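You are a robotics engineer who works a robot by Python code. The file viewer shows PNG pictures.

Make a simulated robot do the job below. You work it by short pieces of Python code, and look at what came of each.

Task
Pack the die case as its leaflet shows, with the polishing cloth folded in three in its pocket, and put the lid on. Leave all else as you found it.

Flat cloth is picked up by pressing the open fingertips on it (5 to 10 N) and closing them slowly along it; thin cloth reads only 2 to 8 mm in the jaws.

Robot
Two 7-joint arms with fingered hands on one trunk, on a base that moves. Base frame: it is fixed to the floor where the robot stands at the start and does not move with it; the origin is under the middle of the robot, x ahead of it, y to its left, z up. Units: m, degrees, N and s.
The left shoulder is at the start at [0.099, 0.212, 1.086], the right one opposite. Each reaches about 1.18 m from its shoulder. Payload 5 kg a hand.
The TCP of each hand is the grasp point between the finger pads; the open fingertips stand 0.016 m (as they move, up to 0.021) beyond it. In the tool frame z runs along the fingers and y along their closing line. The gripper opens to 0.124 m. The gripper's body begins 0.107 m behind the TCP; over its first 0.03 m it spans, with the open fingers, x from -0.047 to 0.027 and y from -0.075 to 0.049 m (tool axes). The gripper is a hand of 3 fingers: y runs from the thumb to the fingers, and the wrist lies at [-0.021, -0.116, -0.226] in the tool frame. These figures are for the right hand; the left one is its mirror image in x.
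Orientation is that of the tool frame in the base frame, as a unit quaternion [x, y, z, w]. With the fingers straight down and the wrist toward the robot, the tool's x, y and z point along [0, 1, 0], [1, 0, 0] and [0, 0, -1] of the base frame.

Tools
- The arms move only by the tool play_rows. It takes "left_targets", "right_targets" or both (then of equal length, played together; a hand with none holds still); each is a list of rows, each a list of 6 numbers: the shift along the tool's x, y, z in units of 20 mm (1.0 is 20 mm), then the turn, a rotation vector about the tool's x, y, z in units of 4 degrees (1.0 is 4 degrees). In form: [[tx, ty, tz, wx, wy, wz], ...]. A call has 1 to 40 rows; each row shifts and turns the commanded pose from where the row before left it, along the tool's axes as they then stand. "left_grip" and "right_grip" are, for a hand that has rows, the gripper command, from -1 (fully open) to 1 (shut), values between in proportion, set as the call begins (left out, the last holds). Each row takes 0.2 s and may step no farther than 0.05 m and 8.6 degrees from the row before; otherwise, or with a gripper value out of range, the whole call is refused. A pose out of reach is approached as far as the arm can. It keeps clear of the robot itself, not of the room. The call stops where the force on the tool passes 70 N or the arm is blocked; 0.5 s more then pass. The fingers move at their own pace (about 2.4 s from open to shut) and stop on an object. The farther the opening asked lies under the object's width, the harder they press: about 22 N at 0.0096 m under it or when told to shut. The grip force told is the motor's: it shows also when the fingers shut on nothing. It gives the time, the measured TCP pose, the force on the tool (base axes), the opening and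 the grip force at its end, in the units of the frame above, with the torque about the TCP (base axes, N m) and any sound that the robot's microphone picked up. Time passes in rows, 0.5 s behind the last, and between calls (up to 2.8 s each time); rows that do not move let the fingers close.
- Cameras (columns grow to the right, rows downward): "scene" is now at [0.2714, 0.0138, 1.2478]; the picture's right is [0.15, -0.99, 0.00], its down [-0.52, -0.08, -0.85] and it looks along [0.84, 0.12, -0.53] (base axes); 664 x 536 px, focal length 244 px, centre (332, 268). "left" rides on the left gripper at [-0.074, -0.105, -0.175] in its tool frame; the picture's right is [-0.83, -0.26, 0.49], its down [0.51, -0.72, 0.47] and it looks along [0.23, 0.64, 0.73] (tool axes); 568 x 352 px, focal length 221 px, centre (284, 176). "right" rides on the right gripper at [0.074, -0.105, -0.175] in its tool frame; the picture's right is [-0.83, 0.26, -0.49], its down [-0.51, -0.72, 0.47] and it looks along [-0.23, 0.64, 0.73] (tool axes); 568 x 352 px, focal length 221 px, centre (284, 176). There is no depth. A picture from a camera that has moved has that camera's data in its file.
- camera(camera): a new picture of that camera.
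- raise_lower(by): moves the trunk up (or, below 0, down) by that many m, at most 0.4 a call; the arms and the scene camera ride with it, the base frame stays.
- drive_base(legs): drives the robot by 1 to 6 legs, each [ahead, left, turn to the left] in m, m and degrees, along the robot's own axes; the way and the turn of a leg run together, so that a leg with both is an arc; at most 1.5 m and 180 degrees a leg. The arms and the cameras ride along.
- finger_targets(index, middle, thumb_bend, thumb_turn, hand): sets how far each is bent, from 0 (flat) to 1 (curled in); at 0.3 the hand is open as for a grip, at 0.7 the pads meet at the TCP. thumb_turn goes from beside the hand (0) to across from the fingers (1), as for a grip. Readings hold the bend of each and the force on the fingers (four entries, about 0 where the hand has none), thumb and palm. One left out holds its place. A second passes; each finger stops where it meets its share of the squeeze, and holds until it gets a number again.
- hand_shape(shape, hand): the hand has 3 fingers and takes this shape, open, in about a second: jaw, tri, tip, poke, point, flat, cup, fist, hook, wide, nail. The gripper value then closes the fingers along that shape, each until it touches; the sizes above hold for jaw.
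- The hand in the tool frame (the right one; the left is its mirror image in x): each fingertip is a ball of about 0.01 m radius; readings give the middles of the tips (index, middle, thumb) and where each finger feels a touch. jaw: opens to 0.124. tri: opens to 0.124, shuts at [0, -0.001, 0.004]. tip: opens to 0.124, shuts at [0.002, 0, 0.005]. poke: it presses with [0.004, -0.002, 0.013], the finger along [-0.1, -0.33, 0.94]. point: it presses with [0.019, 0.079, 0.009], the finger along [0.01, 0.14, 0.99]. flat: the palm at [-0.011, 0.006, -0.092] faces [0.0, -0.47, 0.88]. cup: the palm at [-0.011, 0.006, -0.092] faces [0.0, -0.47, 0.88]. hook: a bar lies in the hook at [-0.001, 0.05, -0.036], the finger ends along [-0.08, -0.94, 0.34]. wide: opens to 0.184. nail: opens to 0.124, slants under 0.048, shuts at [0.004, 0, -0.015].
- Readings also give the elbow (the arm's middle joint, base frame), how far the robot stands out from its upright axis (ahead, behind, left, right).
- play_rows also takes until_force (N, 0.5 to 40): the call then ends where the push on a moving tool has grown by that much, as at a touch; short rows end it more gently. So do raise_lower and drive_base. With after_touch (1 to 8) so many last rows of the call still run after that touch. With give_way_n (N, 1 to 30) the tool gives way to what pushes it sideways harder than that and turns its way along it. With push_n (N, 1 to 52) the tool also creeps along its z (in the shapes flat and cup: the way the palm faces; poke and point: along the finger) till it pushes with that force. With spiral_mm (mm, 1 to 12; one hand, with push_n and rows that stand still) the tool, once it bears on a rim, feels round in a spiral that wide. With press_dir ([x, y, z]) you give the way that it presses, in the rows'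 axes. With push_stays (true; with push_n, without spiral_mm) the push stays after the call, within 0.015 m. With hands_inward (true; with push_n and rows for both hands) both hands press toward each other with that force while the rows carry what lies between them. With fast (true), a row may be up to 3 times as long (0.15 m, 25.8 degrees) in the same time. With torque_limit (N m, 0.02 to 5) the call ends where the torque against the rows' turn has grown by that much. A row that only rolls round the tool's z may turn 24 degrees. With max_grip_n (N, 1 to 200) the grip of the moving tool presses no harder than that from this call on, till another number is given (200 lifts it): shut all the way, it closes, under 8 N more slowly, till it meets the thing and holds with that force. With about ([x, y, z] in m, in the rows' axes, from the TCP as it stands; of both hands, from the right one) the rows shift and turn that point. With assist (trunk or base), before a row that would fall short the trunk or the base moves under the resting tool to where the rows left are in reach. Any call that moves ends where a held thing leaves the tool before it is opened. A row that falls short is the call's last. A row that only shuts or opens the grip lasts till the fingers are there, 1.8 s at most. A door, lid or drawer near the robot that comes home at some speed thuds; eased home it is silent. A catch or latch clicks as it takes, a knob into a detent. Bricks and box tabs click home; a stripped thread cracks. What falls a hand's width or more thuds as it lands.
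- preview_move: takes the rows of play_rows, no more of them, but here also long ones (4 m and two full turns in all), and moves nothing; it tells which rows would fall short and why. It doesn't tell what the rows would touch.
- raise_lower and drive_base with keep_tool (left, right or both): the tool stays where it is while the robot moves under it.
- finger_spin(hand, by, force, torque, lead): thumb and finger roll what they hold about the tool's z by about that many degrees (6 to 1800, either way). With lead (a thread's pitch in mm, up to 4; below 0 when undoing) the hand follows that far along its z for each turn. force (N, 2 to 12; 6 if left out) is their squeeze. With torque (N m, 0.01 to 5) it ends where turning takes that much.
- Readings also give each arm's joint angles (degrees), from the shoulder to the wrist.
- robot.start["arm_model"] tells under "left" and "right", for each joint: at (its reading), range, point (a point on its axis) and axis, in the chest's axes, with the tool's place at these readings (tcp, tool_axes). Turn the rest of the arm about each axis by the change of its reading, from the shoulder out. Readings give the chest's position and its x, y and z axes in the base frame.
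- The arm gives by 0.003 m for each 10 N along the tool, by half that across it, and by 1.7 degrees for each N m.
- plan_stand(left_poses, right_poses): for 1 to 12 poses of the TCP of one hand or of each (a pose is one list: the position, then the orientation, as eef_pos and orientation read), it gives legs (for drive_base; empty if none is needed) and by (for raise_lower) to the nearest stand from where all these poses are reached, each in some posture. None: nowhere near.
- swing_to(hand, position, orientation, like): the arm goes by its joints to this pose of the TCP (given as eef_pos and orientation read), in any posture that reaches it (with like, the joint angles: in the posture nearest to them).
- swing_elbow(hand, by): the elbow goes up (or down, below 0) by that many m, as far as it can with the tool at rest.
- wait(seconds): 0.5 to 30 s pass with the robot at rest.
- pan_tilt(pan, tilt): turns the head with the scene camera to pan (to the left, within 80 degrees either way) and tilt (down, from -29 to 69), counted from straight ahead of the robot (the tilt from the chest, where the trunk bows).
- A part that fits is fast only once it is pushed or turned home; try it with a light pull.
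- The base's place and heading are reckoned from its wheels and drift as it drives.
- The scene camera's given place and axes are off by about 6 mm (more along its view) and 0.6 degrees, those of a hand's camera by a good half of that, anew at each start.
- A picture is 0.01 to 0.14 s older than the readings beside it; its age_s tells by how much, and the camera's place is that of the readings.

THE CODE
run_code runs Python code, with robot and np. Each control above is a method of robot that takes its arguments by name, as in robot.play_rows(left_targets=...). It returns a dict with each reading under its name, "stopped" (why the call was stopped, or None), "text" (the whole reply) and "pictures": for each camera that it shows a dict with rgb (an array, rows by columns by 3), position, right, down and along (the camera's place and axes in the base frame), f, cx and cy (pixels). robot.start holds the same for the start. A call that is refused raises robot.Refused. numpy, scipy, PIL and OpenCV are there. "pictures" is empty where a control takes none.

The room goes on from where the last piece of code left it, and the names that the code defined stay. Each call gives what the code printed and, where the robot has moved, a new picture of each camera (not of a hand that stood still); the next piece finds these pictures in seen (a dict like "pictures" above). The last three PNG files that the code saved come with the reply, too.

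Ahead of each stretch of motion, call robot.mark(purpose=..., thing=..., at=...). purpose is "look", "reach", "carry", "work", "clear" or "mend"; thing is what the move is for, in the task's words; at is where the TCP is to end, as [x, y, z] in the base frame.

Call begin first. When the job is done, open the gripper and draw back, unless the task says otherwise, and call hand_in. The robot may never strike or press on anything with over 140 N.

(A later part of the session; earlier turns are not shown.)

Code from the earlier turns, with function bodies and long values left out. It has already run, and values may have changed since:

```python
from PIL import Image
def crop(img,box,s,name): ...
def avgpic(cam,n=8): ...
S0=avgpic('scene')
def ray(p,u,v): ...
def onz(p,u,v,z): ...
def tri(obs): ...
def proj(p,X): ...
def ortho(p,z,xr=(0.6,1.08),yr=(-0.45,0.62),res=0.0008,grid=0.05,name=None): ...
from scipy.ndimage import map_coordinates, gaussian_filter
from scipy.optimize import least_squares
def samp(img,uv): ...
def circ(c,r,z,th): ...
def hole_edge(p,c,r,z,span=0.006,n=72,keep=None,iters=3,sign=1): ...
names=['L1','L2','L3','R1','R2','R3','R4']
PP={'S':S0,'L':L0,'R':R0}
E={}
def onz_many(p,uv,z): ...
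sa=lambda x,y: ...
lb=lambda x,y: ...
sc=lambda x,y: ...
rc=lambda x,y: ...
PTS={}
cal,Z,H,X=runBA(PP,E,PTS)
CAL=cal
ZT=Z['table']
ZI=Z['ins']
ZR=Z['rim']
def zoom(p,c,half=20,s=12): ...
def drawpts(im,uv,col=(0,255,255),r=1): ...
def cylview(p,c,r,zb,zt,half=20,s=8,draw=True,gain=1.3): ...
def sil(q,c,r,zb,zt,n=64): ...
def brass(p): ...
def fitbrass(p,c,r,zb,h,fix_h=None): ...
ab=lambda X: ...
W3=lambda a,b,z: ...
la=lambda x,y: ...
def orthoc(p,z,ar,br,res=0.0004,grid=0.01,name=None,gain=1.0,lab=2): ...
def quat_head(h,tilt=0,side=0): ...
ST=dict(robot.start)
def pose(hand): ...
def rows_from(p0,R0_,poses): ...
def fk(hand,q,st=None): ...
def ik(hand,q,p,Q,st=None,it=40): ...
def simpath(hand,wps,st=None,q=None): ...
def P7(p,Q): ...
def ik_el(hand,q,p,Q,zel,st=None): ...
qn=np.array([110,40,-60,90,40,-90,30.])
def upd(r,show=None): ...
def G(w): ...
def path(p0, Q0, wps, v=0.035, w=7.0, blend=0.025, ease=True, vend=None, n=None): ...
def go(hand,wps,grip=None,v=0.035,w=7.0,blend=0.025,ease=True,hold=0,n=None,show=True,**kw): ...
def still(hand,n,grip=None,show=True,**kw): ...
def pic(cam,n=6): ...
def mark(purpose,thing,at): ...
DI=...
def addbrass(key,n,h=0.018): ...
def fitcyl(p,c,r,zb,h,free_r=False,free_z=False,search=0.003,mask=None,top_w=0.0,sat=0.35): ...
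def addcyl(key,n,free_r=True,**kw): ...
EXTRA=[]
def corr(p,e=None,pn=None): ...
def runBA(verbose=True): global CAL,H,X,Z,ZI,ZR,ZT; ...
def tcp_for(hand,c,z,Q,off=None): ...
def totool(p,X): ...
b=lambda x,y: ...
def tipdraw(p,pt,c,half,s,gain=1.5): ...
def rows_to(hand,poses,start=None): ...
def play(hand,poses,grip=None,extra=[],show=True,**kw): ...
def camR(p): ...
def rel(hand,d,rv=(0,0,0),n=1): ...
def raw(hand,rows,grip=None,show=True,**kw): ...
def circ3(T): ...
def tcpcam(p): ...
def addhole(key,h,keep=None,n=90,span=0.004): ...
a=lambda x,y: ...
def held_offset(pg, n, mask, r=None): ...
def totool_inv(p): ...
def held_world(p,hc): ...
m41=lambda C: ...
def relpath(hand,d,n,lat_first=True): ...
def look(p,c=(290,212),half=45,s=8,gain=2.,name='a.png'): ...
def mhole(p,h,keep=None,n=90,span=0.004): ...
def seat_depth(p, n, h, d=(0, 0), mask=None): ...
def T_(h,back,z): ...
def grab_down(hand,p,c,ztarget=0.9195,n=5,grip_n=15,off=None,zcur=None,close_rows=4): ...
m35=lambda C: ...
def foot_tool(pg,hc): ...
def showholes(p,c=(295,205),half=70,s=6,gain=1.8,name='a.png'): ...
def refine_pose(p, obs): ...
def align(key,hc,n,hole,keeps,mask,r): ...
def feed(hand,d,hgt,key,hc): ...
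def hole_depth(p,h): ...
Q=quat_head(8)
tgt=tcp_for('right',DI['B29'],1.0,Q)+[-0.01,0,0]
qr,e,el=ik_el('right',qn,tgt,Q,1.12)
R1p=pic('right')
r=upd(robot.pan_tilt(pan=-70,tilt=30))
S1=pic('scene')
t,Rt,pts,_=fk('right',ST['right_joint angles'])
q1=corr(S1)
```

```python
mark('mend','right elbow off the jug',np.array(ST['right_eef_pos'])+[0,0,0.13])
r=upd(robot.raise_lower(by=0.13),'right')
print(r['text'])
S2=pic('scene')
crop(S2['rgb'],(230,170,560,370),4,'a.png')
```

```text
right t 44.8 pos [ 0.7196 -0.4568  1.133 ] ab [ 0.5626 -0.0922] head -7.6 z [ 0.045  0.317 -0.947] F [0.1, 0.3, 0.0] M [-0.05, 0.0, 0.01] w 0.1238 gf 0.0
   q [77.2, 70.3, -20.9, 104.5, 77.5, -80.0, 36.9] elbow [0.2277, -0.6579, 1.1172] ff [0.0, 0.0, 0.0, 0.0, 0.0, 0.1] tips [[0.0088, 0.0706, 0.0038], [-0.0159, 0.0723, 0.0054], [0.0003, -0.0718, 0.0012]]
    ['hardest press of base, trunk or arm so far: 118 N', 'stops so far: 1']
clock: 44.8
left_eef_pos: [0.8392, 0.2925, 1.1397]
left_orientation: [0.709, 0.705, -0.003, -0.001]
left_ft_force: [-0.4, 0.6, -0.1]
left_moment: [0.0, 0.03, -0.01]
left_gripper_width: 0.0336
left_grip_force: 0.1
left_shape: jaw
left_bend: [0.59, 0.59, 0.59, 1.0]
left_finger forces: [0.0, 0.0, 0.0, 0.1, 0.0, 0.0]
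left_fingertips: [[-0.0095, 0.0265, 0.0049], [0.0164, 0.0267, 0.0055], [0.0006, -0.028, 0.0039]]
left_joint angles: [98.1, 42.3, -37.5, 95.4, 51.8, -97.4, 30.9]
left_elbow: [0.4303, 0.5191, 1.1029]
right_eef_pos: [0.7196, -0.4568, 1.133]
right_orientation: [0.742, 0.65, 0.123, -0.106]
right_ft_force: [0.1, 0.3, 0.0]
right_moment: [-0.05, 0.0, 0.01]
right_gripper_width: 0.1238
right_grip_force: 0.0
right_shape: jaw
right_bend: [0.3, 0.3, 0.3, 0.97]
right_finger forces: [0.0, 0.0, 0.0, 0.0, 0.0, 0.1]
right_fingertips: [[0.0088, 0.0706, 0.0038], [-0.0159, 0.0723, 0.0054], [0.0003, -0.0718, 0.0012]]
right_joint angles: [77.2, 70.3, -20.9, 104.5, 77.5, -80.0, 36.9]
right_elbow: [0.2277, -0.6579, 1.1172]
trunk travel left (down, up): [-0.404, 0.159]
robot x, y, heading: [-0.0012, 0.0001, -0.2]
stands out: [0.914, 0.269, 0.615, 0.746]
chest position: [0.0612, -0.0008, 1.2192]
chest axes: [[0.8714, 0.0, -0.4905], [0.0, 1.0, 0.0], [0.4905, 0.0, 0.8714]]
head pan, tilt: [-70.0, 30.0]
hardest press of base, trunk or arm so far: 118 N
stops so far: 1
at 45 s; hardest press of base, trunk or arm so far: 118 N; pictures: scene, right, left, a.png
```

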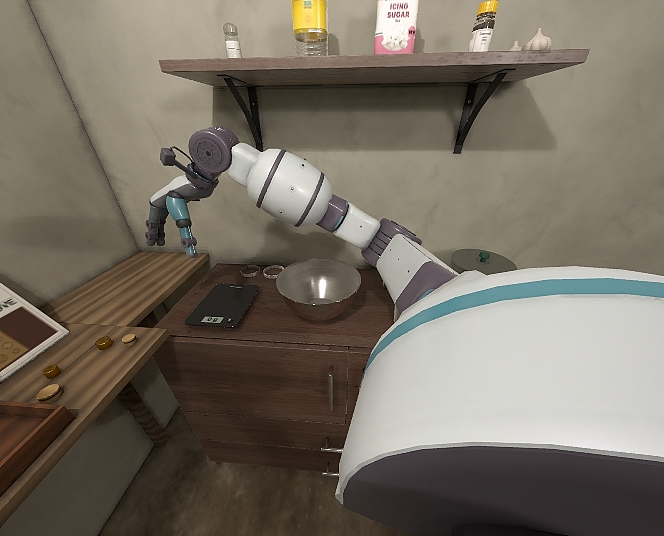

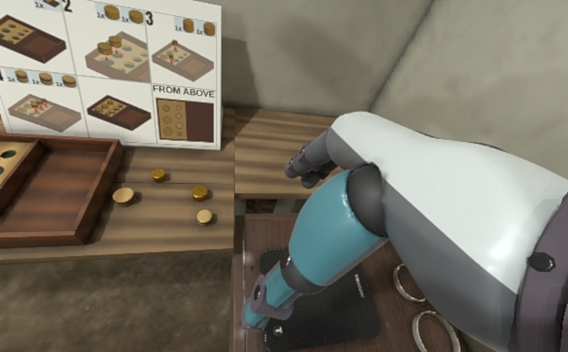

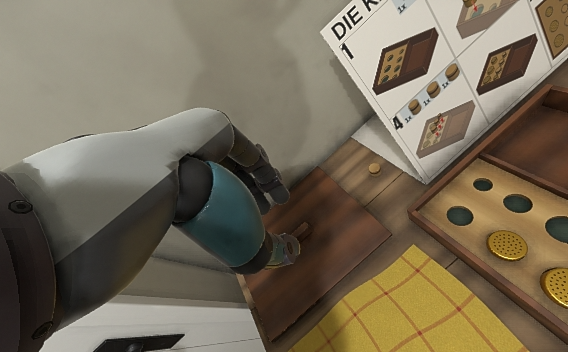

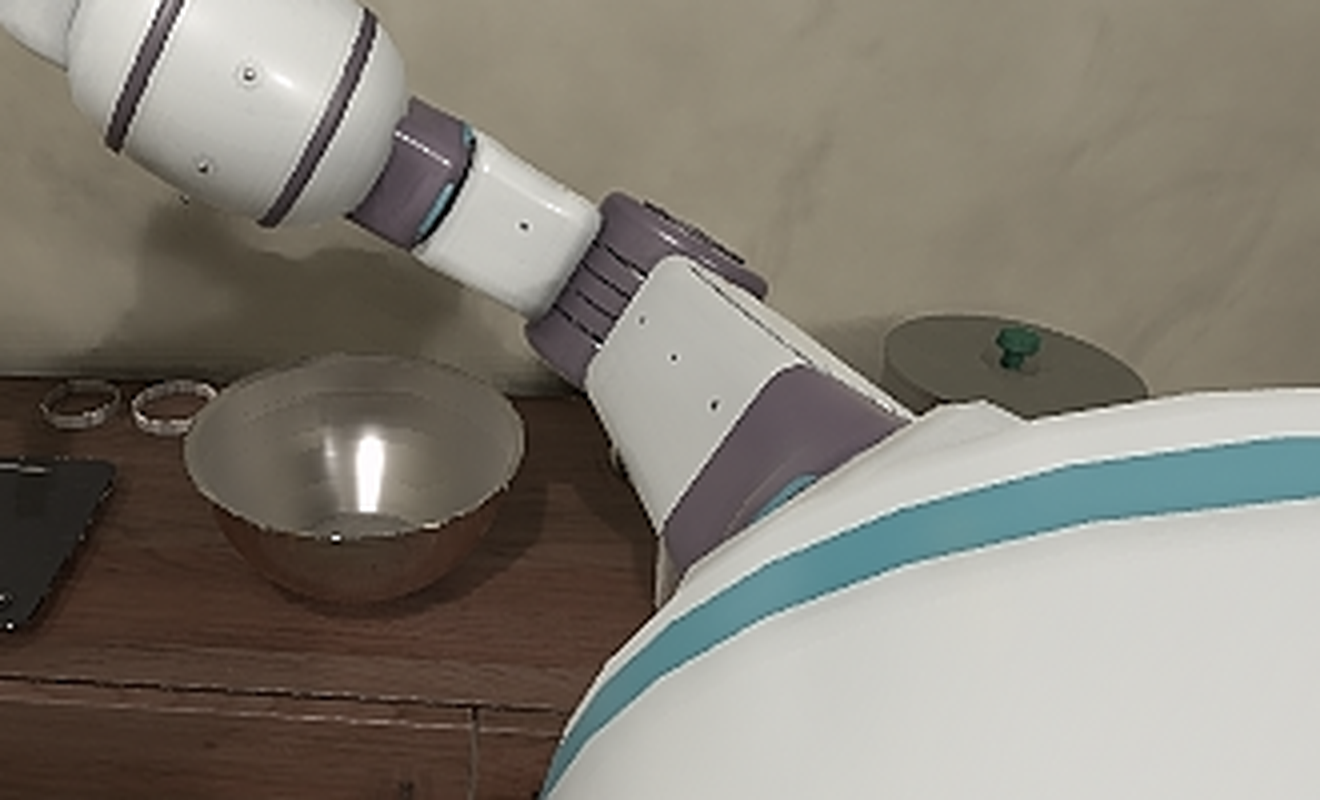

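```python
q2=corr(S2)
print('bowl rim centre',tri([(q1,270+290/5,170+364/5),(q2,230+355/4,170+446/4)]),'left',tri([(q1,270+54/5,170+368/5),(q2,230+184/4,170+450/4)]),'right',tri([(q1,270+528/5,170+362/5),(q2,230+525/4,170+440/4)]))
print('knob',tri([(q1,270+1203/5,170+235/5),(q2,230+1018/4,170+340/4)]))
print('bracket foot',tri([(q1,262,105),(q2,260,151)]),'shelf back',tri([(q1,210,28),(q2,213,86)]))
print('shelf front',onz(q2,161,70,1.56),onz(q2,588,58,1.56))
Q=quat_head(8);tgt=tcp_for('right',DI['B29'],0.99,Q)+[-0.005,0,0]
qr,e,el=ik_el('right',qn,tgt,Q,1.25);print(qr.round(0),el)
q0=np.array(ST['right_joint angles'])
for s in np.linspace(0,1,9):
    t,Rt,pts,_=fk('right',q0+(qr-q0)*s);print(t.round(3),ab(t),Rt.apply([0,0,1]).round(2),pts[3].round(3),pts[5].round(3))
simpath('right',[((.869,-.30,.92),quat_head(8)),((.869,-.30,.99),quat_head(8)),((.826,.108,.94),quat_head(12)),((.888,-.206,.92),quat_head(30)),((.717,.018,.94),quat_head(70))],q=qr)
```

```text
bowl rim centre (array([ 0.4286, -0.655 ,  0.9758]), array([0.0001, 0.0001])) left (array([ 0.5461, -0.6044,  0.9775]), array([0.0004, 0.0004])) right (array([ 0.3108, -0.7173,  0.9683]), array([0.0007, 0.0007]))
knob (array([-0.0492, -0.9344,  1.0124]), array([0.0002, 0.0002]))
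bracket foot (array([ 0.7357, -0.8852,  1.3097]), array([0.0003, 0.0003])) shelf back (array([ 0.8619, -0.8618,  1.4959]), array([0.0003, 0.0003]))
shelf front [ 1.12942179 -0.91987176  1.56      ] [-0.23003365 -1.2704497   1.56      ]
[ 128.   54. -102.   94.   73.  -54.   38.] [ 0.38289309 -0.58123488  1.25      ]
[ 0.72  -0.458  1.132] [ 0.5638 -0.0917] [ 0.04  0.32 -0.95] [ 0.23  -0.659  1.118] [ 0.593 -0.535  1.339]
[ 0.747 -0.424  1.11 ] [ 0.5384 -0.0574] [ 0.02  0.32 -0.95] [ 0.254 -0.65   1.121] [ 0.624 -0.506  1.317]
[ 0.77  -0.391  1.088] [ 0.5123 -0.0258] [ 0.01  0.31 -0.95] [ 0.278 -0.641  1.128] [ 0.652 -0.475  1.297]
[ 0.791 -0.359  1.068] [0.4873 0.0023] [-0.01  0.28 -0.96] [ 0.301 -0.632  1.139] [ 0.677 -0.443  1.28 ]
[ 0.809 -0.332  1.049] [0.4655 0.0268] [-0.02  0.25 -0.97] [ 0.323 -0.622  1.155] [ 0.698 -0.412  1.263]
[ 0.824 -0.31   1.031] [0.4488 0.0474] [-0.02  0.2  -0.98] [ 0.343 -0.612  1.174] [ 0.715 -0.384  1.249]
[ 0.838 -0.296  1.015] [0.4393 0.0642] [-0.02  0.14 -0.99] [ 0.359 -0.601  1.196] [ 0.729 -0.361  1.236]
[ 0.85  -0.292  1.001] [0.4385 0.0774] [-0.01  0.08 -1.  ] [ 0.373 -0.591  1.222] [ 0.741 -0.344  1.224]
[ 0.862 -0.299  0.99 ] [0.448 0.087] [-0. -0. -1.] [ 0.383 -0.581  1.25 ] [ 0.75  -0.336  1.216]
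right [ 0.869 -0.3    0.92 ] [ 124.   53. -104.   92.   69.  -49.   40.] 0.0 elbow [ 0.392 -0.576  1.224] ab [ 0.5901 -0.4396]
right [ 0.869 -0.3    0.99 ] [ 128.   54. -102.   92.   73.  -54.   38.] 0.0 elbow [ 0.387 -0.578  1.25 ] ab [ 0.591  -0.4452]
right [0.826 0.108 0.94 ] [ 124.   19. -102.   91.   59.  -64.   70.] 0.0 elbow [ 0.541 -0.337  1.24 ] ab [ 0.3994 -0.2325]
right [ 0.888 -0.206  0.92 ] [ 122.   46. -102.   85.   85.  -44.   13.] 0.0001 elbow [ 0.438 -0.53   1.218] ab [ 0.5585 -0.383 ]
right [0.717 0.018 0.94 ] [121.  38. -98. 103.  95. -46.  -7.] 0.0 elbow [ 0.477 -0.479  1.219] ab [ 0.5197 -0.3315]
at 45 s; hardest press of base, trunk or arm so far: 118 N; pictures: none, as the robot has not moved
```

```python
mark('reach','29 mm brass die',[*DI['B29'][:2],0.9195])
r=upd(robot.swing_to(hand='right',position=tgt.tolist(),orientation=Q.as_quat().tolist(),like=qr.tolist()),'right')
R2p=pic('right');PP['R2']=R2p;S3=pic('scene')
crop(R2p['rgb'],(0,0,568,352),2,'a.png')
crop(S3['rgb'],(300,220,540,380),5,'b.png')
```

```text
right t 48.1 pos [ 0.8622 -0.2979  0.9905] ab [0.4473 0.0875] head 8.0 z [-0.     0.006 -1.   ] F [-0.1, 0.1, 0.4] M [0.02, 0.0, 0.04] w 0.1238 gf 0.1
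   q [124.8, 54.7, -96.8, 93.3, 71.7, -56.3, 37.3] elbow [0.3814, -0.5817, 1.2344] ff [0.0, 0.1, 0.0, 0.1, 0.0, 0.0] tips [[0.0088, 0.0706, 0.0038], [-0.0159, 0.0723, 0.0054], [0.0003, -0.0718, 0.0012]]
    ['hardest press of base, trunk or arm so far: 118 N', 'stops so far: 1']
at 48 s; hardest press of base, trunk or arm so far: 118 N; pictures: scene, right, a.png, b.png
```

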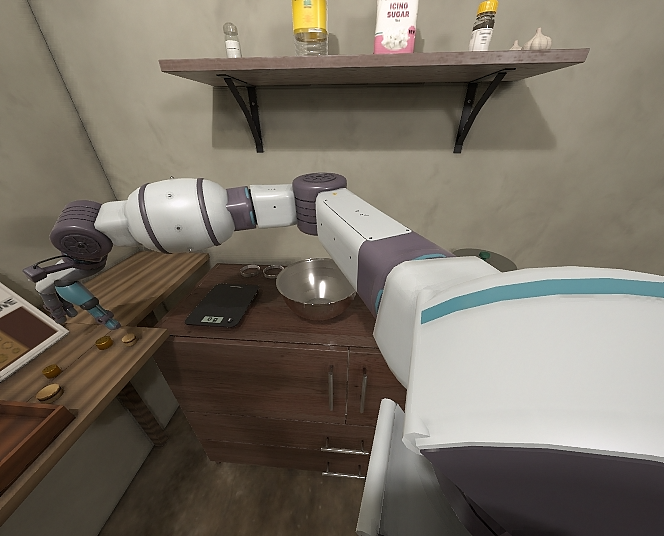

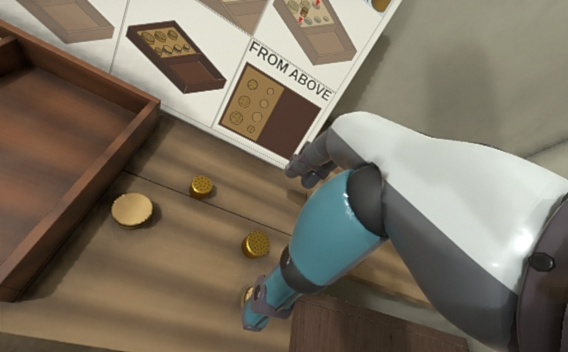

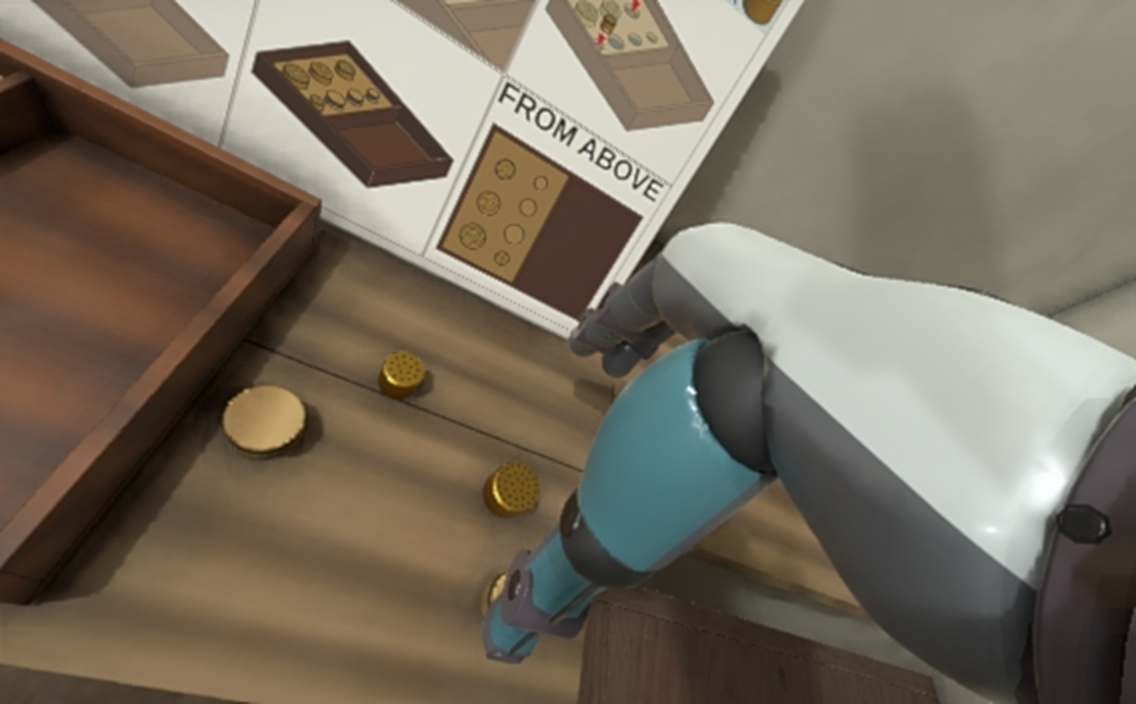

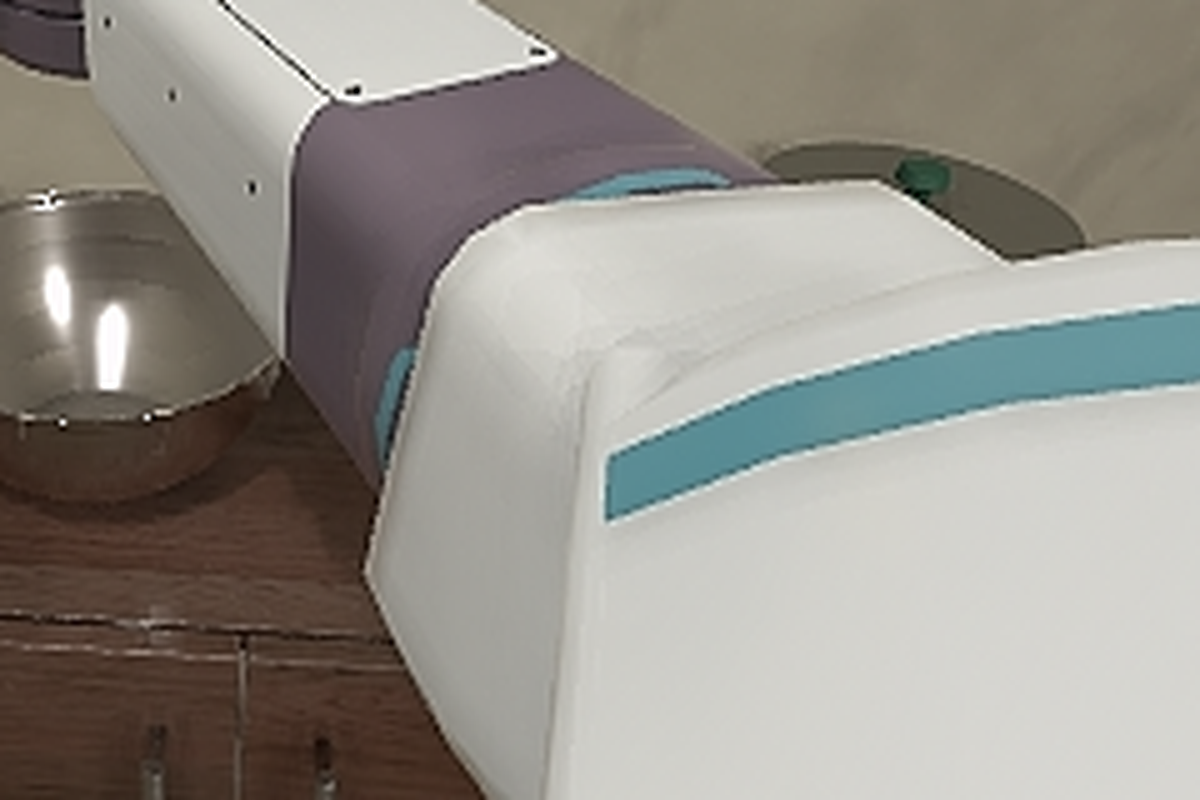

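```python
r=upd(robot.pan_tilt(pan=8,tilt=40))
S4=pic('scene');PP['S4']=S4
# looser per-picture noise
import inspect
src_ok=True
for k,n in[('R1','B29'),('R1','B23'),('R2','B29'),('R2','B23')]: addcyl(k,n,search=.005)
addcyl('L9','W20');addcyl('La','W20')
a2=lambda x,y:(x/2,y/2)
PTS['BR'][1].append(('R2',*a2(321,203)));PTS['BR'][1].append(('R1',*a2(185,163)))
PTS['tFR'][1].append(('R1',*a2(473,430)))
for h in('L3','R2','R3','R4'): addhole('S4',h)
ims=[]
for k,n in[('R1','B29'),('R1','B23'),('R2','B29'),('R2','B23'),('R2','W32')]:
    x=fitcyl(PP[k],DI[n],DI[n][2],ZT,.018,free_r=True,search=.005);ims.append(cylview(PP[k],x,x[2],ZT,ZT+.018,28,5,gain=1.3))
Image.fromarray(np.hstack(ims)).save('a.png')
```

```text
R1 B29 [ 0.8677 -0.2989  0.0145]
R1 B23 [ 0.8875 -0.204   0.0114]
R2 B29 [ 0.8663 -0.3006  0.0144]
R2 B23 [ 0.8857 -0.2062  0.0111]
L9 W20 [0.9694 0.1604 0.0103]
La W20 [0.9695 0.1612 0.0101]
S4 L3 [0.8272 0.1083] 0.0306 0.00054 82 d [1.6 0.6]
S4 R2 [0.7626 0.0302] 0.0336 0.00033 86 d [1.3 0.2]
S4 R3 [0.8104 0.0435] 0.0279 0.00039 82 d [1.3 0.4]
S4 R4 [0.8519 0.0544] 0.0219 0.00044 82 d [1.2 0.1]
at 50 s; hardest press of base, trunk or arm so far: 118 N; pictures: scene, a.png
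```

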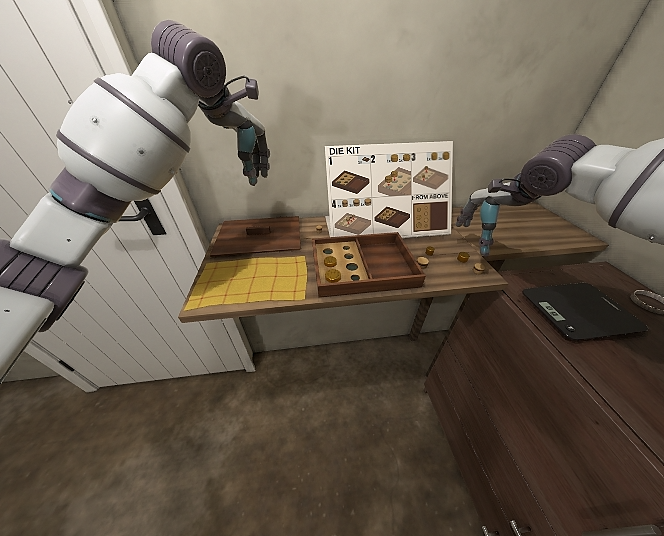

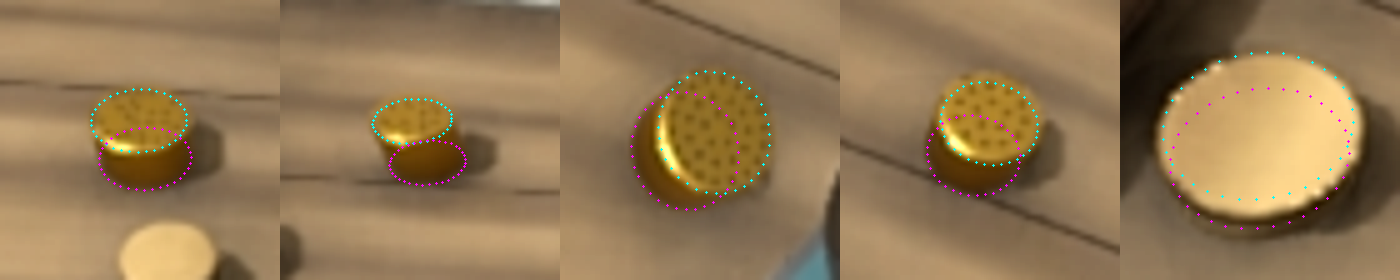

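```python
def runBA(verbose=True,sp=0.0006,sr=0.001):
    global CAL,Z,H,X,ZT,ZI,ZR
    from scipy.sparse import lil_matrix
    pn=list(PTS); planes=['ins','cloth','lid','rim','table','mid']
    used={k for k,h in E}|{o[0] for n in PTS for o in PTS[n][1]};ks=[k for k in PP if k in used]
    z0=dict(Z)
    x0=[CAL['scene'],CAL['left'],CAL['right'],[z0[k] for k in planes]]+[H[h] for h in names]+[PP[k].get('pn',np.zeros(6)) for k in ks]
    for n in pn:
        pl,ob=PTS[n]
        x0.append(onz(corr(PP[ob[0][0]]),*ob[0][1:],z0[pl]) if pl else tri([(corr(PP[o[0]]),*o[1:]) for o in ob])[0])
    x0=np.concatenate([np.array(a,float) for a in x0]);nk=45+6*len(ks)
    def un(x):
        cal=dict(scene=x[:6],left=x[6:12],right=x[12:18]);Z=dict(zip(planes,x[18:24]))
        H=dict(zip(names,x[24:45].reshape(7,3)));N=dict(zip(ks,x[45:nk].reshape(-1,6)));X=dict(zip(pn,x[nk:].reshape(-1,3)));return cal,Z,H,N,X
    def f(x):
        cal,Z,H,N,X=un(x);r=[]
        Q={k:corr(PP[k],cal[PP[k]['cam']],N[k]) for k in ks}
        r.append(cal['scene']/np.array([.004,.004,.007,.007,.007,.007]))
        for c in('left','right'): r.append(cal[c]/np.array([.0022,.0022,.004,.004,.004,.004]))
        for k in ks: r.append(N[k]/np.array([sp]*3+[sr]*3))
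        for (k,h),uv in E.items():
            w=onz_many(Q[k],uv,Z['ins']);d=np.linalg.norm(w-Q[k]['position'],axis=1)
            e=(np.hypot(w[:,0]-H[h][0],w[:,1]-H[h][1])-H[h][2])/d*Q[k]['f']
            r.append(e/0.2/np.sqrt(max(len(uv)/8,1)))
        for n in pn:
            pl,ob=PTS[n]
            for k,u,v in ob: r.append((proj(Q[k],X[n])-[u,v])/(0.35 if n[0]=='g' or n in DI else 0.7))
            if pl: r.append([(X[n][2]-Z[pl])/0.0004])
        r.append([(Z['cloth']-Z['table']-0.002)/0.001,(Z['mid']-Z['table']-0.009)/0.0005])
        for ex in EXTRA: r.append(np.atleast_1d(ex(cal,Z,H,X)))
        return np.concatenate(r)
    s=least_squares(f,x0,loss='soft_l1',x_scale=0.001,max_nfev=10)
    CAL,Z,H,N,X=un(s.x)
    for k in ks:PP[k]['pn']=N[k]
    ZT=Z['table'];ZI=Z['ins'];ZR=Z['rim']
    for n in DI:
        if n in X: DI[n][:2]=[float(a) for a in X[n][:2]]
    if verbose:
        print('cost',round(s.cost,1),len(s.fun))
        for c in CAL: print(c,(CAL[c][:3]*1000).round(1),np.degrees(CAL[c][3:]).round(2))
        print({k:float(round(v,4)) for k,v in Z.items()})
        print({h:(H[h][:2].round(4).tolist(),float(round(2*H[h][2],4))) for h in H})
        print({n:X[n].round(4).tolist() for n in X if n[0]!='g'})
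def addbrass(key,n):
    p=PP[key];x=fitbrass(p,DI[n],DI[n][2],ZT,.018,fix_h=.018);uv=proj(corr(p),[x[0],x[1],ZT+.009])
    ob=PTS[n][1];ob[:]=[o for o in ob if o[0]!=key];ob.append((key,*uv));print(key,n,x[:3].round(4));return x
ims=[]
for k,n in[('R1','B29'),('R1','B23'),('R2','B29'),('R2','B23')]:
    x=addbrass(k,n);ims.append(cylview(PP[k],x,x[2],ZT,ZT+.018,22,8,gain=1.3))
Image.fromarray(np.hstack(ims)).save('a.png')
EXTRA[:]=[lambda cal,Z,H,X:[(Z['table']-0.9016)/0.0008,(Z['ins']-0.9255)/0.0007]]
runBA()
```

```text
R1 B29 [ 0.8682 -0.2993  0.0144]
R1 B23 [ 0.8882 -0.2036  0.0113]
R2 B29 [ 0.8669 -0.3013  0.0147]
R2 B23 [ 0.8867 -0.2053  0.0116]
cost 104.6 2444
scene [ 0.6  0.7 -0.7] [-0.26 -0.19  0.24]
left [ 2.5  1.4 -3.6] [-0.11  0.03  0.26]
right [ 3.5 -4.7  3.3] [ 0.26 -0.    0.03]
{'ins': 0.9255, 'cloth': 0.9029, 'lid': 0.9113, 'rim': 0.942, 'table': 0.9017, 'mid': 0.9111}
{'L1': ([0.7117, 0.0769], 0.0423), 'L2': ([0.7695, 0.0928], 0.0365), 'L3': ([0.8255, 0.1081], 0.0304), 'R1': ([0.7174, 0.0184], 0.0248), 'R2': ([0.7617, 0.0306], 0.0335), 'R3': ([0.8089, 0.0435], 0.0276), 'R4': ([0.8505, 0.0547], 0.0213)}
{'clBR': [0.8205, 0.1831, 0.9031], 'lidFR': [0.8475, 0.2018, 0.9114], 'lidBR': [1.053, 0.2568, 0.9113], 'BL': [0.8593, 0.1638, 0.942], 'BR': [0.9344, -0.1052, 0.942], 'FR': [0.733, -0.1611, 0.942], 'tFR': [0.7752, -0.3968, 0.9016], 'leafTR': [1.1493, -0.2572, 1.1678], 'leafBR': [1.0124, -0.2995, 0.9017], 'BLb': [0.8612, 0.1634, 0.9017], 'B41': [0.9184, 0.1738, 0.9111], 'B35': [1.0068, 0.1954, 0.9111], 'W20': [0.9698, 0.1613, 0.9112], 'B23': [0.8876, -0.205, 0.9112], 'B29': [0.868, -0.3003, 0.9112], 'W32': [0.8229, -0.1725, 0.9111], 'W26': [0.8167, -0.3296, 0.9111], 'clFR': [0.6431, 0.141, 0.9029]}
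at 50 s; hardest press of base, trunk or arm so far: 118 N; pictures: a.png
```

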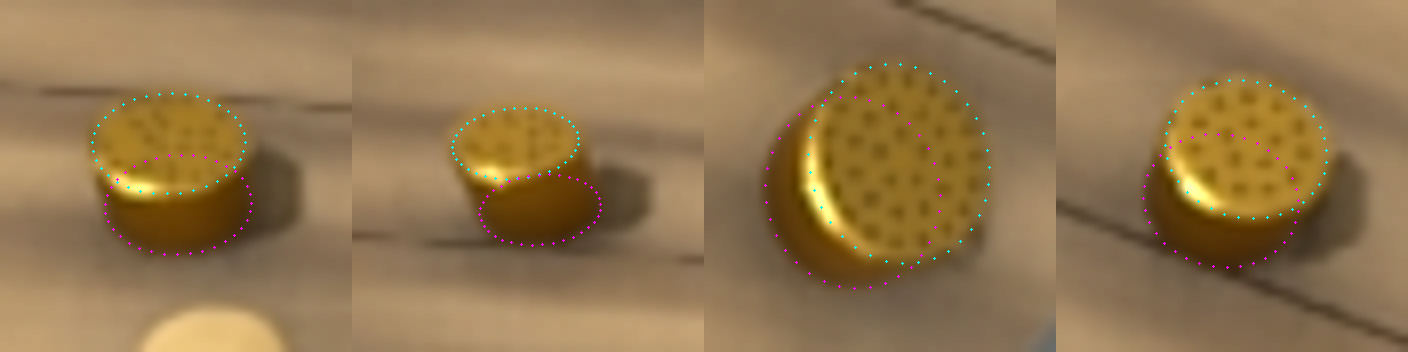

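```python
Q=quat_head(8)
go('right',[(tcp_for('right',DI['B29'],0.943,Q),Q)],grip=G(0.040),n=8,hold=1)
R3p=pic('right');PP['R3']=R3p
x=fitbrass(R3p,DI['B29'],.0147,ZT,.018,fix_h=.018);x2=fitcyl(R3p,DI['B29'],.0147,ZT,.018,mask=lambda C:C[:,1]<236);print(x,x2)
t,Qt=tcpcam(R3p);print(t,Qt.inv().apply([x2[0],x2[1],t[2]]-t))
Image.fromarray(np.hstack([cylview(R3p,x2,x2[2],ZT,ZT+.018,60,6,gain=1.3),tipdraw(R3p,R3p,(283,215),60,6,1.3)])).save('a.png')
```

```text
right t 52.0 pos [ 0.8658 -0.298   0.9417] ab [0.4483 0.0909] head 7.9 z [ 0.003 -0.005 -1.   ] F [-0.5, 0.4, 0.6] M [-0.01, -0.01, -0.01] w 0.04 gf 0.0
   q [122.0, 54.1, -98.3, 92.6, 68.5, -52.9, 39.1] elbow [0.388, -0.5802, 1.2151] ff [0.1, 0.0, 0.1, 0.0, 0.0, 0.0] tips [[0.0083, 0.0292, 0.0052], [-0.0146, 0.029, 0.0045], [0.0009, -0.0317, 0.0038]]
    ["right joints allow a turn about the tool's z of: [160.0, -170.0]", 'hardest press of base, trunk or arm so far: 118 N', 'stops so far: 1']
[ 0.86939381 -0.29975846  0.01441889  0.0181193 ] [ 0.86851006 -0.29975551  0.0147    ]
[ 0.86807844 -0.29712257  0.94280822] [-0.00266731  0.00006361  0.0000066 ]
at 52 s; hardest press of base, trunk or arm so far: 118 N; pictures: scene, right, a.png
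```

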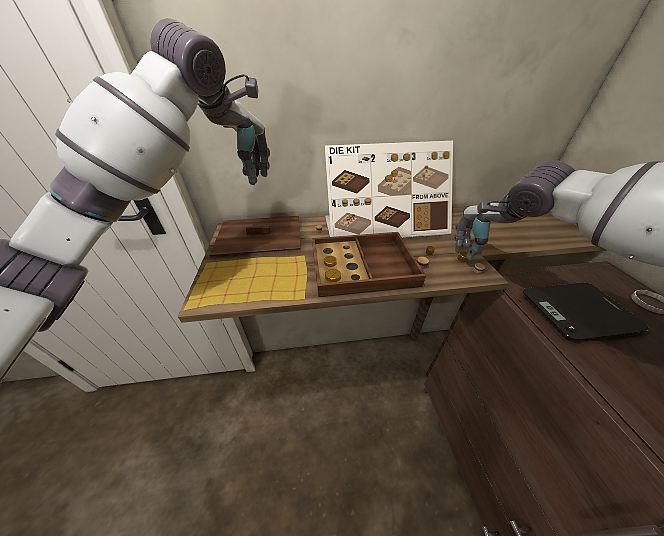

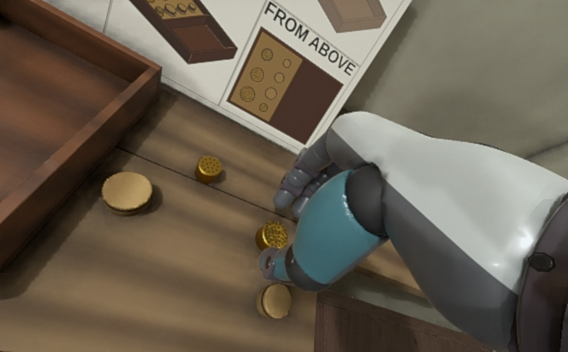

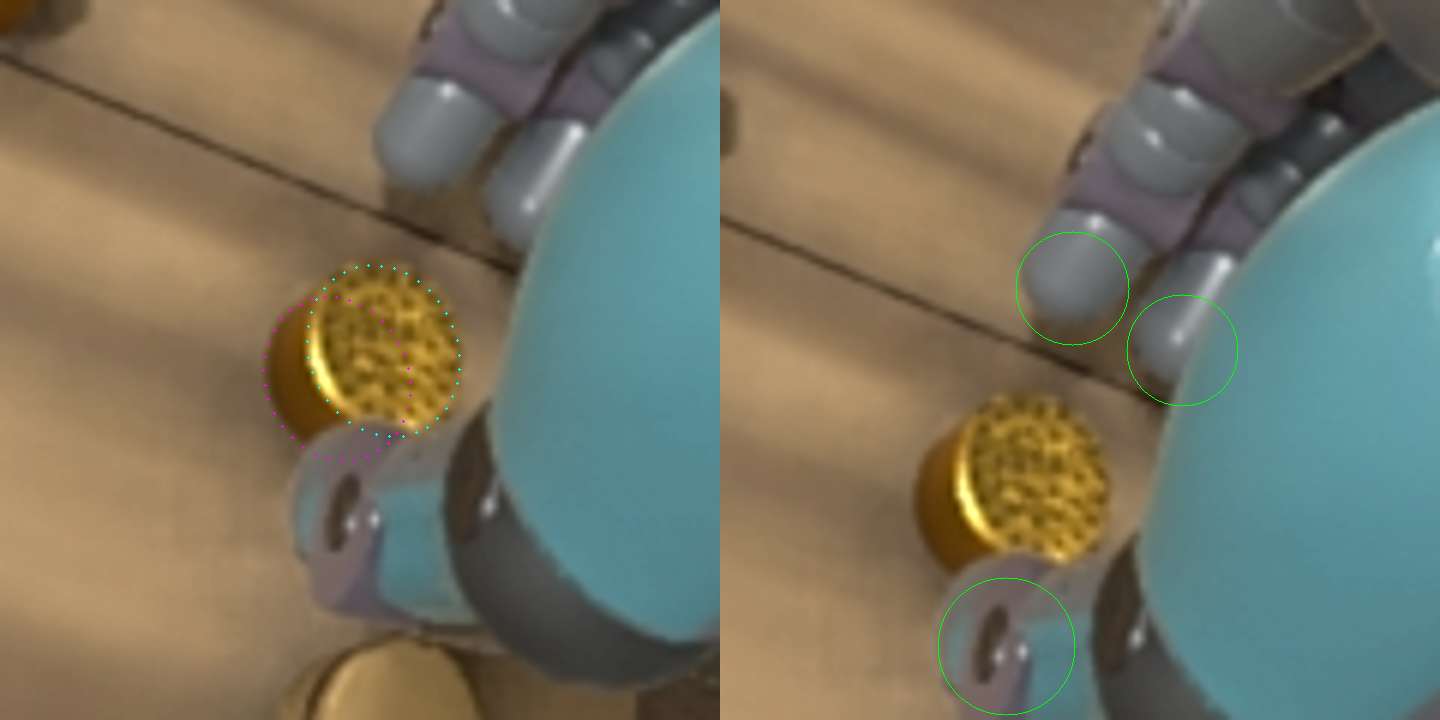

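```python
grab_down('right',R3p,x2)
R4p=pic('right');print(tcpcam(R4p)[0]);print(circ3(ST['right_touch']))
Image.fromarray(look(R4p,c=(280,220),half=35,s=10,gain=1.2)).save('a.png')
```

```text
move [-0.0012  0.0006 -0.0228]
right t 55.2 pos [ 0.8661 -0.2975  0.9191] ab [0.4479 0.0913] head 7.9 z [ 0.003 -0.005 -1.   ] F [-0.4, 1.1, 0.0] M [0.01, -0.04, 0.0] w 0.0204 gf 12.8
   q [120.1, 54.0, -98.4, 92.5, 66.8, -51.5, 40.0] elbow [0.3884, -0.5766, 1.2063] ff [7.6, 4.1, 0.0, 0.0, 10.8, 0.0] tips [[0.0077, 0.0178, 0.0049], [-0.0163, 0.0198, 0.0057], [0.0, -0.0233, 0.0031]]
    ['left_mean force: [-0.01, -0.05, 0.06]', 'right_mean force: [-0.01, -0.06, -0.02]', 'right_touch: [[0.0043, 0.0108, 0.0051], [-0.0121, 0.0134, 0.0034], [-0.0008, -0.0151, 0.0035]]', "right joints allow a turn about the tool's z of: [160.0, -170.0]", 'hardest press of base, trunk or arm so far: 118 N', 'stops so far: 1']
[ 0.86592583 -0.2980881   0.92043029]
(array([-0.00591972, -0.00063975]), np.float64(0.015339830749782882))
at 55 s; hardest press of base, trunk or arm so far: 118 N; pictures: scene, right, a.png
```

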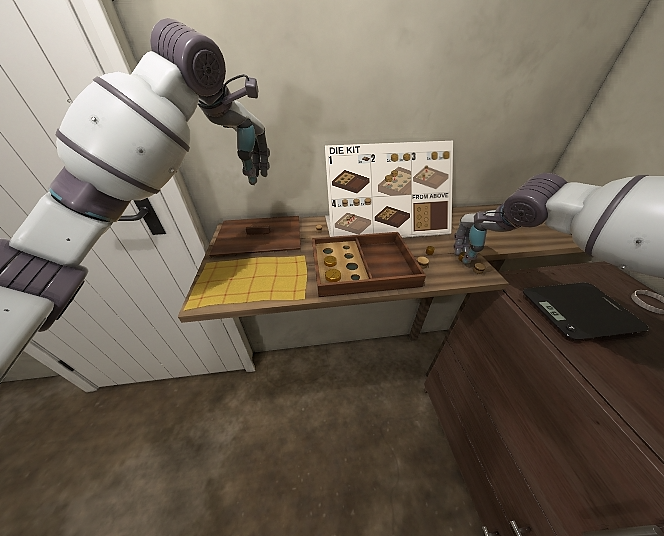

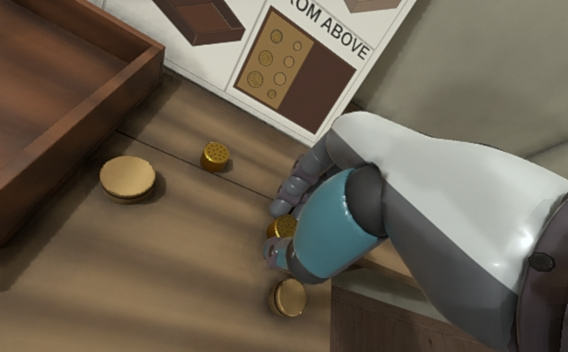

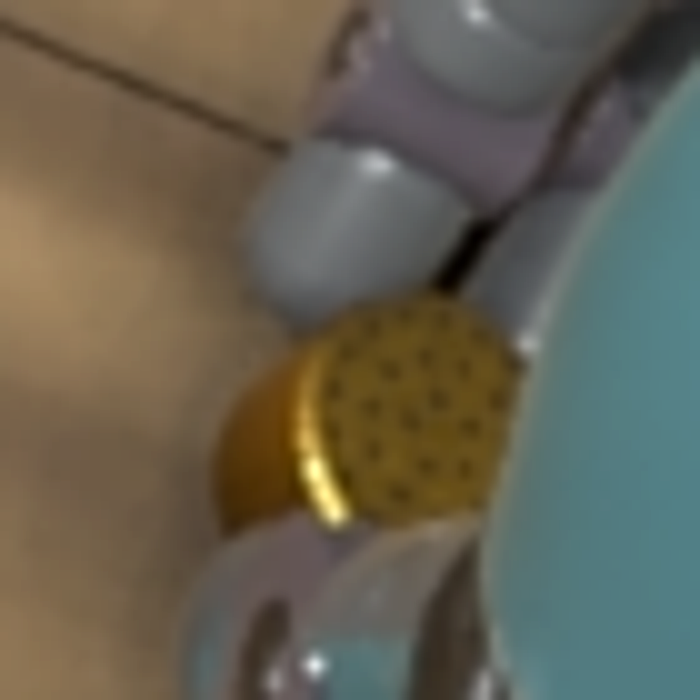

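```python
m29=lambda C:(C[:,0]<295)&(C[:,1]<236)
hc,x=held_offset(R4p,'B29',m29,0.0147);ft=foot_tool(R4p,hc);print(x,ft)
im0=cylview(R4p,x,x[2],ZT,ZT+.018,35,12,gain=1.2)
p0,Q0=pose('right');Q=quat_head(12)
end=np.array([*H['L3'][:2],ZI+0.008])-Q.apply(ft)
mark('carry','29 mm brass die',end-[0,0,0.011])
r=go('right',[(p0+[0,0,0.04],Q0),(W3(0.36,0.10,0.995),Q0),(W3(0.11,0.145,0.995),Q),(end+[0,-0.003,0.038],Q),(end,Q)],v=0.042,blend=0.025)
R5p=pic('right');PP['R5']=R5p
w=held_world(R5p,hc);print('foot',w,'shift',(H['L3'][:2]-w[:2])*1000)
Image.fromarray(np.hstack([im0,showholes(R5p,c=(290,240),half=105,s=4,gain=1.4,name=None)])).save('a.png')
```

```text
[ 0.86786387 -0.30331342  0.0147    ] [-0.00536075  0.00117589  0.01875982]
right t 58.9 pos [0.8205 0.1137 0.9526] ab [0.0394 0.1566] head 11.9 z [-0.001 -0.002 -1.   ] F [-0.2, 0.1, -0.2] M [0.03, 0.0, -0.01] w 0.02 gf 14.9
   q [122.2, 19.4, -97.5, 91.3, 58.3, -66.9, 68.9] elbow [0.5385, -0.3354, 1.2268] ff [9.8, 5.9, 0.0, 0.0, 13.4, 0.0] tips [[0.0088, 0.0166, 0.0052], [-0.0163, 0.0198, 0.0057], [0.0005, -0.0216, 0.0033]]
    ['right_touch: [[0.0037, 0.0118, 0.0045], [-0.0124, 0.0125, 0.0056], [-0.0007, -0.0145, 0.0028]]', "right joints allow a turn about the tool's z of: [150.0, -150.0]", 'hardest press of base, trunk or arm so far: 118 N', 'stops so far: 1']
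foot [0.82344373 0.10868589 0.93421579] shift [ 2.0083807  -0.57139291]
at 59 s; hardest press of base, trunk or arm so far: 118 N; pictures: scene, right, a.png
```

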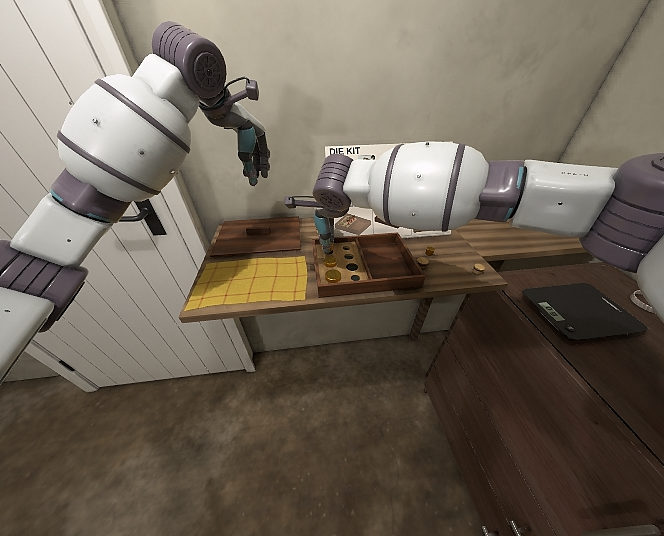

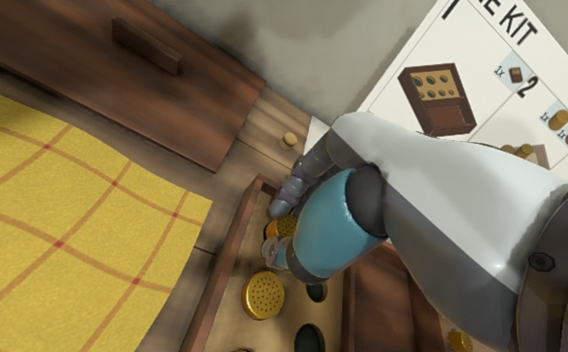

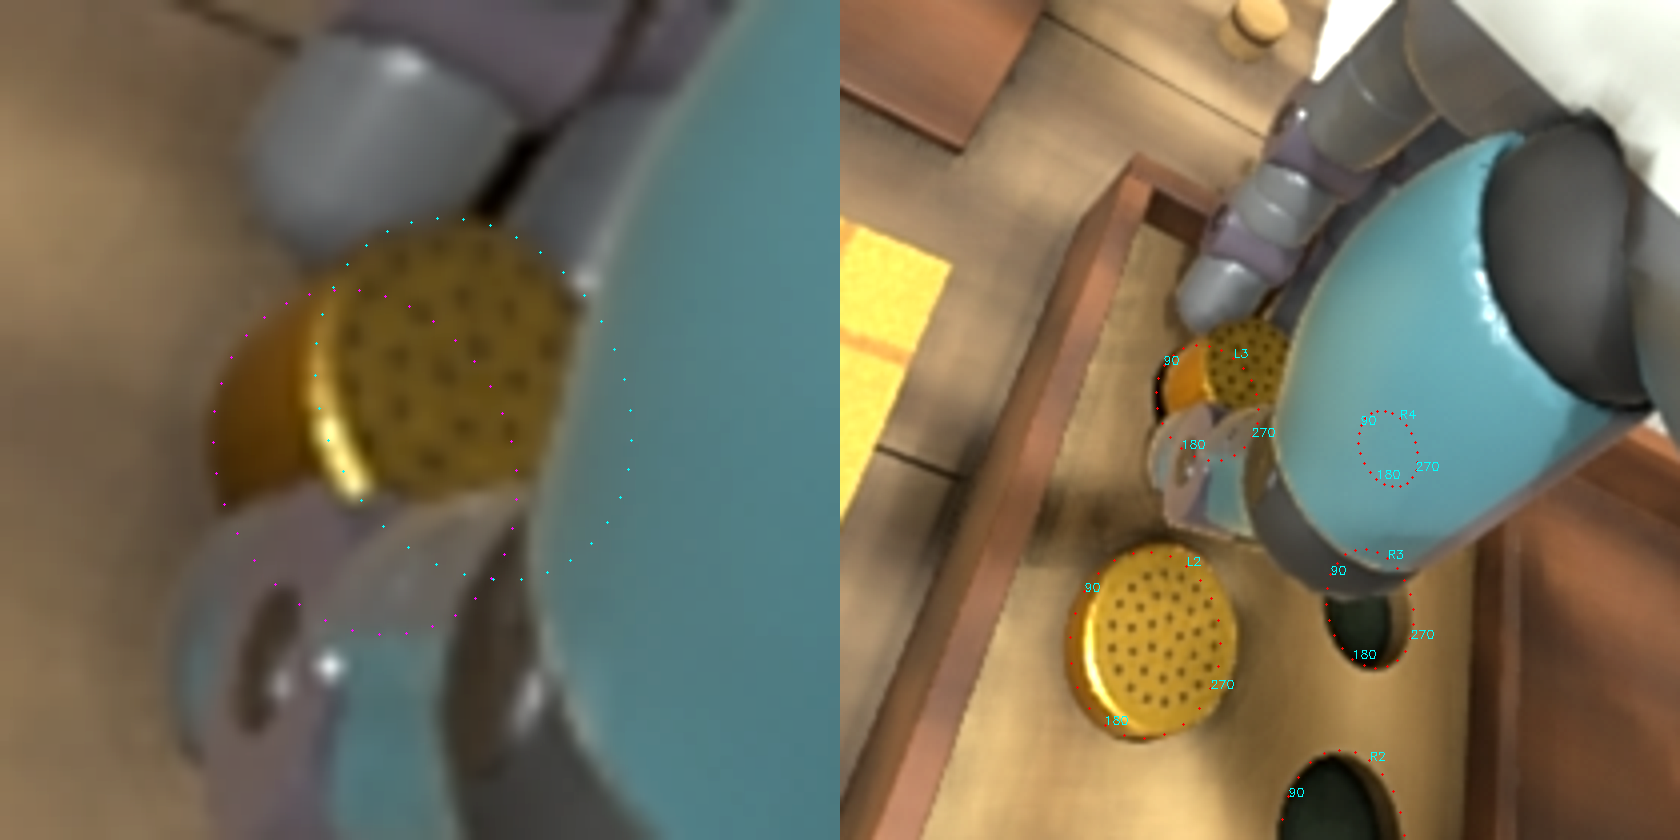

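```python
def red_pts(p,gs):
    q=corr(p);f=p['rgb'].astype(float);Rr=gaussian_filter((f[...,0]-f[...,1])/(f[...,0]+f[...,1]+5),0.7);out={}
    for g in gs:
        uv=proj(q,X[g]);u,v=int(uv[0]),int(uv[1])
        if not(8<u<Rr.shape[1]-8 and 8<v<Rr.shape[0]-8):continue
        Wn=Rr[v-6:v+7,u-6:u+7];m=Wn.max();th=m-0.3*(m-np.median(Wn));w=np.clip(Wn-th,0,None);yy,xx=np.mgrid[v-6:v+7,u-6:u+7]
        out[g]=((w*xx).sum()/w.sum()+.5,(w*yy).sum()/w.sum()+.5);print(g,np.round(out[g],1),uv.round(1))
    return out
for g,uv in red_pts(R5p,['g0','g1','g2','g4','g5']).items(): PTS[g][1].append(('R5',*uv))
zc=lambda x,y:(290-105+(x-840)/4,240-105+y/4)
PTS['BL'][1].append(('R5',*zc(1135,151)));PTS['clBR'][1].append(('R5',*zc(952,264)))
addcyl('R5','W20')
addhole('R5','R2',keep=lambda t:(t<100)|(t>300));addhole('R5','R3',keep=lambda t:(t>125)&(t<290))
E['R5','R2']=E['R5','R2'][E['R5','R2'][:,1]<349]
PP['R4']=R4p;addbrass('R4','B23');addbrass('R3','B23')
runBA()
hc,x=held_offset(R4p,'B29',m29,0.0147);print(foot_tool(R4p,hc))
w=held_world(R5p,hc);x5=fitcyl(R5p,w,.0147,w[2],.018,mask=m29,search=.0015)
print('foot',w,(w[2]-ZI)*1000,'shift',(H['L3'][:2]-w[:2])*1000,(H['L3'][:2]-x5[:2])*1000)
print('L2 die',(fitcyl(R5p,H['L2'],.0177,ZI,.010,free_r=True)-H['L2'])*1000)
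Image.fromarray(np.hstack([cylview(R5p,w,.0147,w[2],w[2]+.018,30,12,gain=1.3),showholes(R5p,c=(280,225),half=30,s=12,gain=1.4,name=None)])).save('a.png')
```

```text
g0 [175.  215.1] [176.3 215.1]
g1 [114.5 183.6] [115.5 184.1]
g2 [ 46.8 146.9] [ 47.9 147.7]
g4 [136.1 281.3] [138.4 281.2]
g5 [ 58.7 244.2] [ 61.2 244.7]
R5 W20 [0.9711 0.1625 0.0099]
R5 R2 [0.7606 0.0311] 0.0335 0.0001 39 d [-1.1  0.5]
R5 R3 [0.8081 0.0438] 0.0278 9e-05 41 d [-0.8  0.4]
R4 B23 [ 0.889  -0.2052  0.0117]
R3 B23 [ 0.8895 -0.2044  0.0117]
cost 113.6 2562
scene [ 0.8  1.  -0.9] [-0.23 -0.2   0.22]
left [ 2.6  1.4 -3.7] [-0.09  0.    0.25]
right [ 4.2 -4.3  4.1] [ 0.33 -0.09 -0.02]
{'ins': 0.9255, 'cloth': 0.9026, 'lid': 0.9115, 'rim': 0.9424, 'table': 0.9017, 'mid': 0.9112}
{'L1': ([0.7116, 0.0768], 0.0423), 'L2': ([0.7696, 0.0927], 0.0365), 'L3': ([0.8255, 0.108], 0.0305), 'R1': ([0.7174, 0.0183], 0.0248), 'R2': ([0.7617, 0.0304], 0.0335), 'R3': ([0.809, 0.0433], 0.0276), 'R4': ([0.8505, 0.0547], 0.0213)}
{'clBR': [0.8215, 0.1826, 0.9029], 'lidFR': [0.8475, 0.2019, 0.9115], 'lidBR': [1.0531, 0.2568, 0.9115], 'BL': [0.8594, 0.1637, 0.9424], 'BR': [0.9344, -0.1056, 0.9423], 'FR': [0.7329, -0.1614, 0.9424], 'tFR': [0.7756, -0.3972, 0.9016], 'leafTR': [1.1482, -0.257, 1.168], 'leafBR': [1.0127, -0.2996, 0.9017], 'BLb': [0.8613, 0.1633, 0.9017], 'B41': [0.9185, 0.1738, 0.9112], 'B35': [1.0069, 0.1953, 0.9111], 'W20': [0.9699, 0.1614, 0.9113], 'B23': [0.8881, -0.2054, 0.9113], 'B29': [0.8684, -0.3006, 0.9113], 'W32': [0.823, -0.1727, 0.9112], 'W26': [0.817, -0.3297, 0.9112], 'clFR': [0.6431, 0.1409, 0.9026]}
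[-0.00527942  0.00079796  0.01876807]
foot [0.82384769 0.10792695 0.93428364] 8.787078689488471 shift [1.66356771 0.11974769] [ 3.02873869 -0.58720591]
L2 die [0.05549566 0.3543282  0.08641579]
at 59 s; hardest press of base, trunk or arm so far: 118 N; pictures: a.png
```

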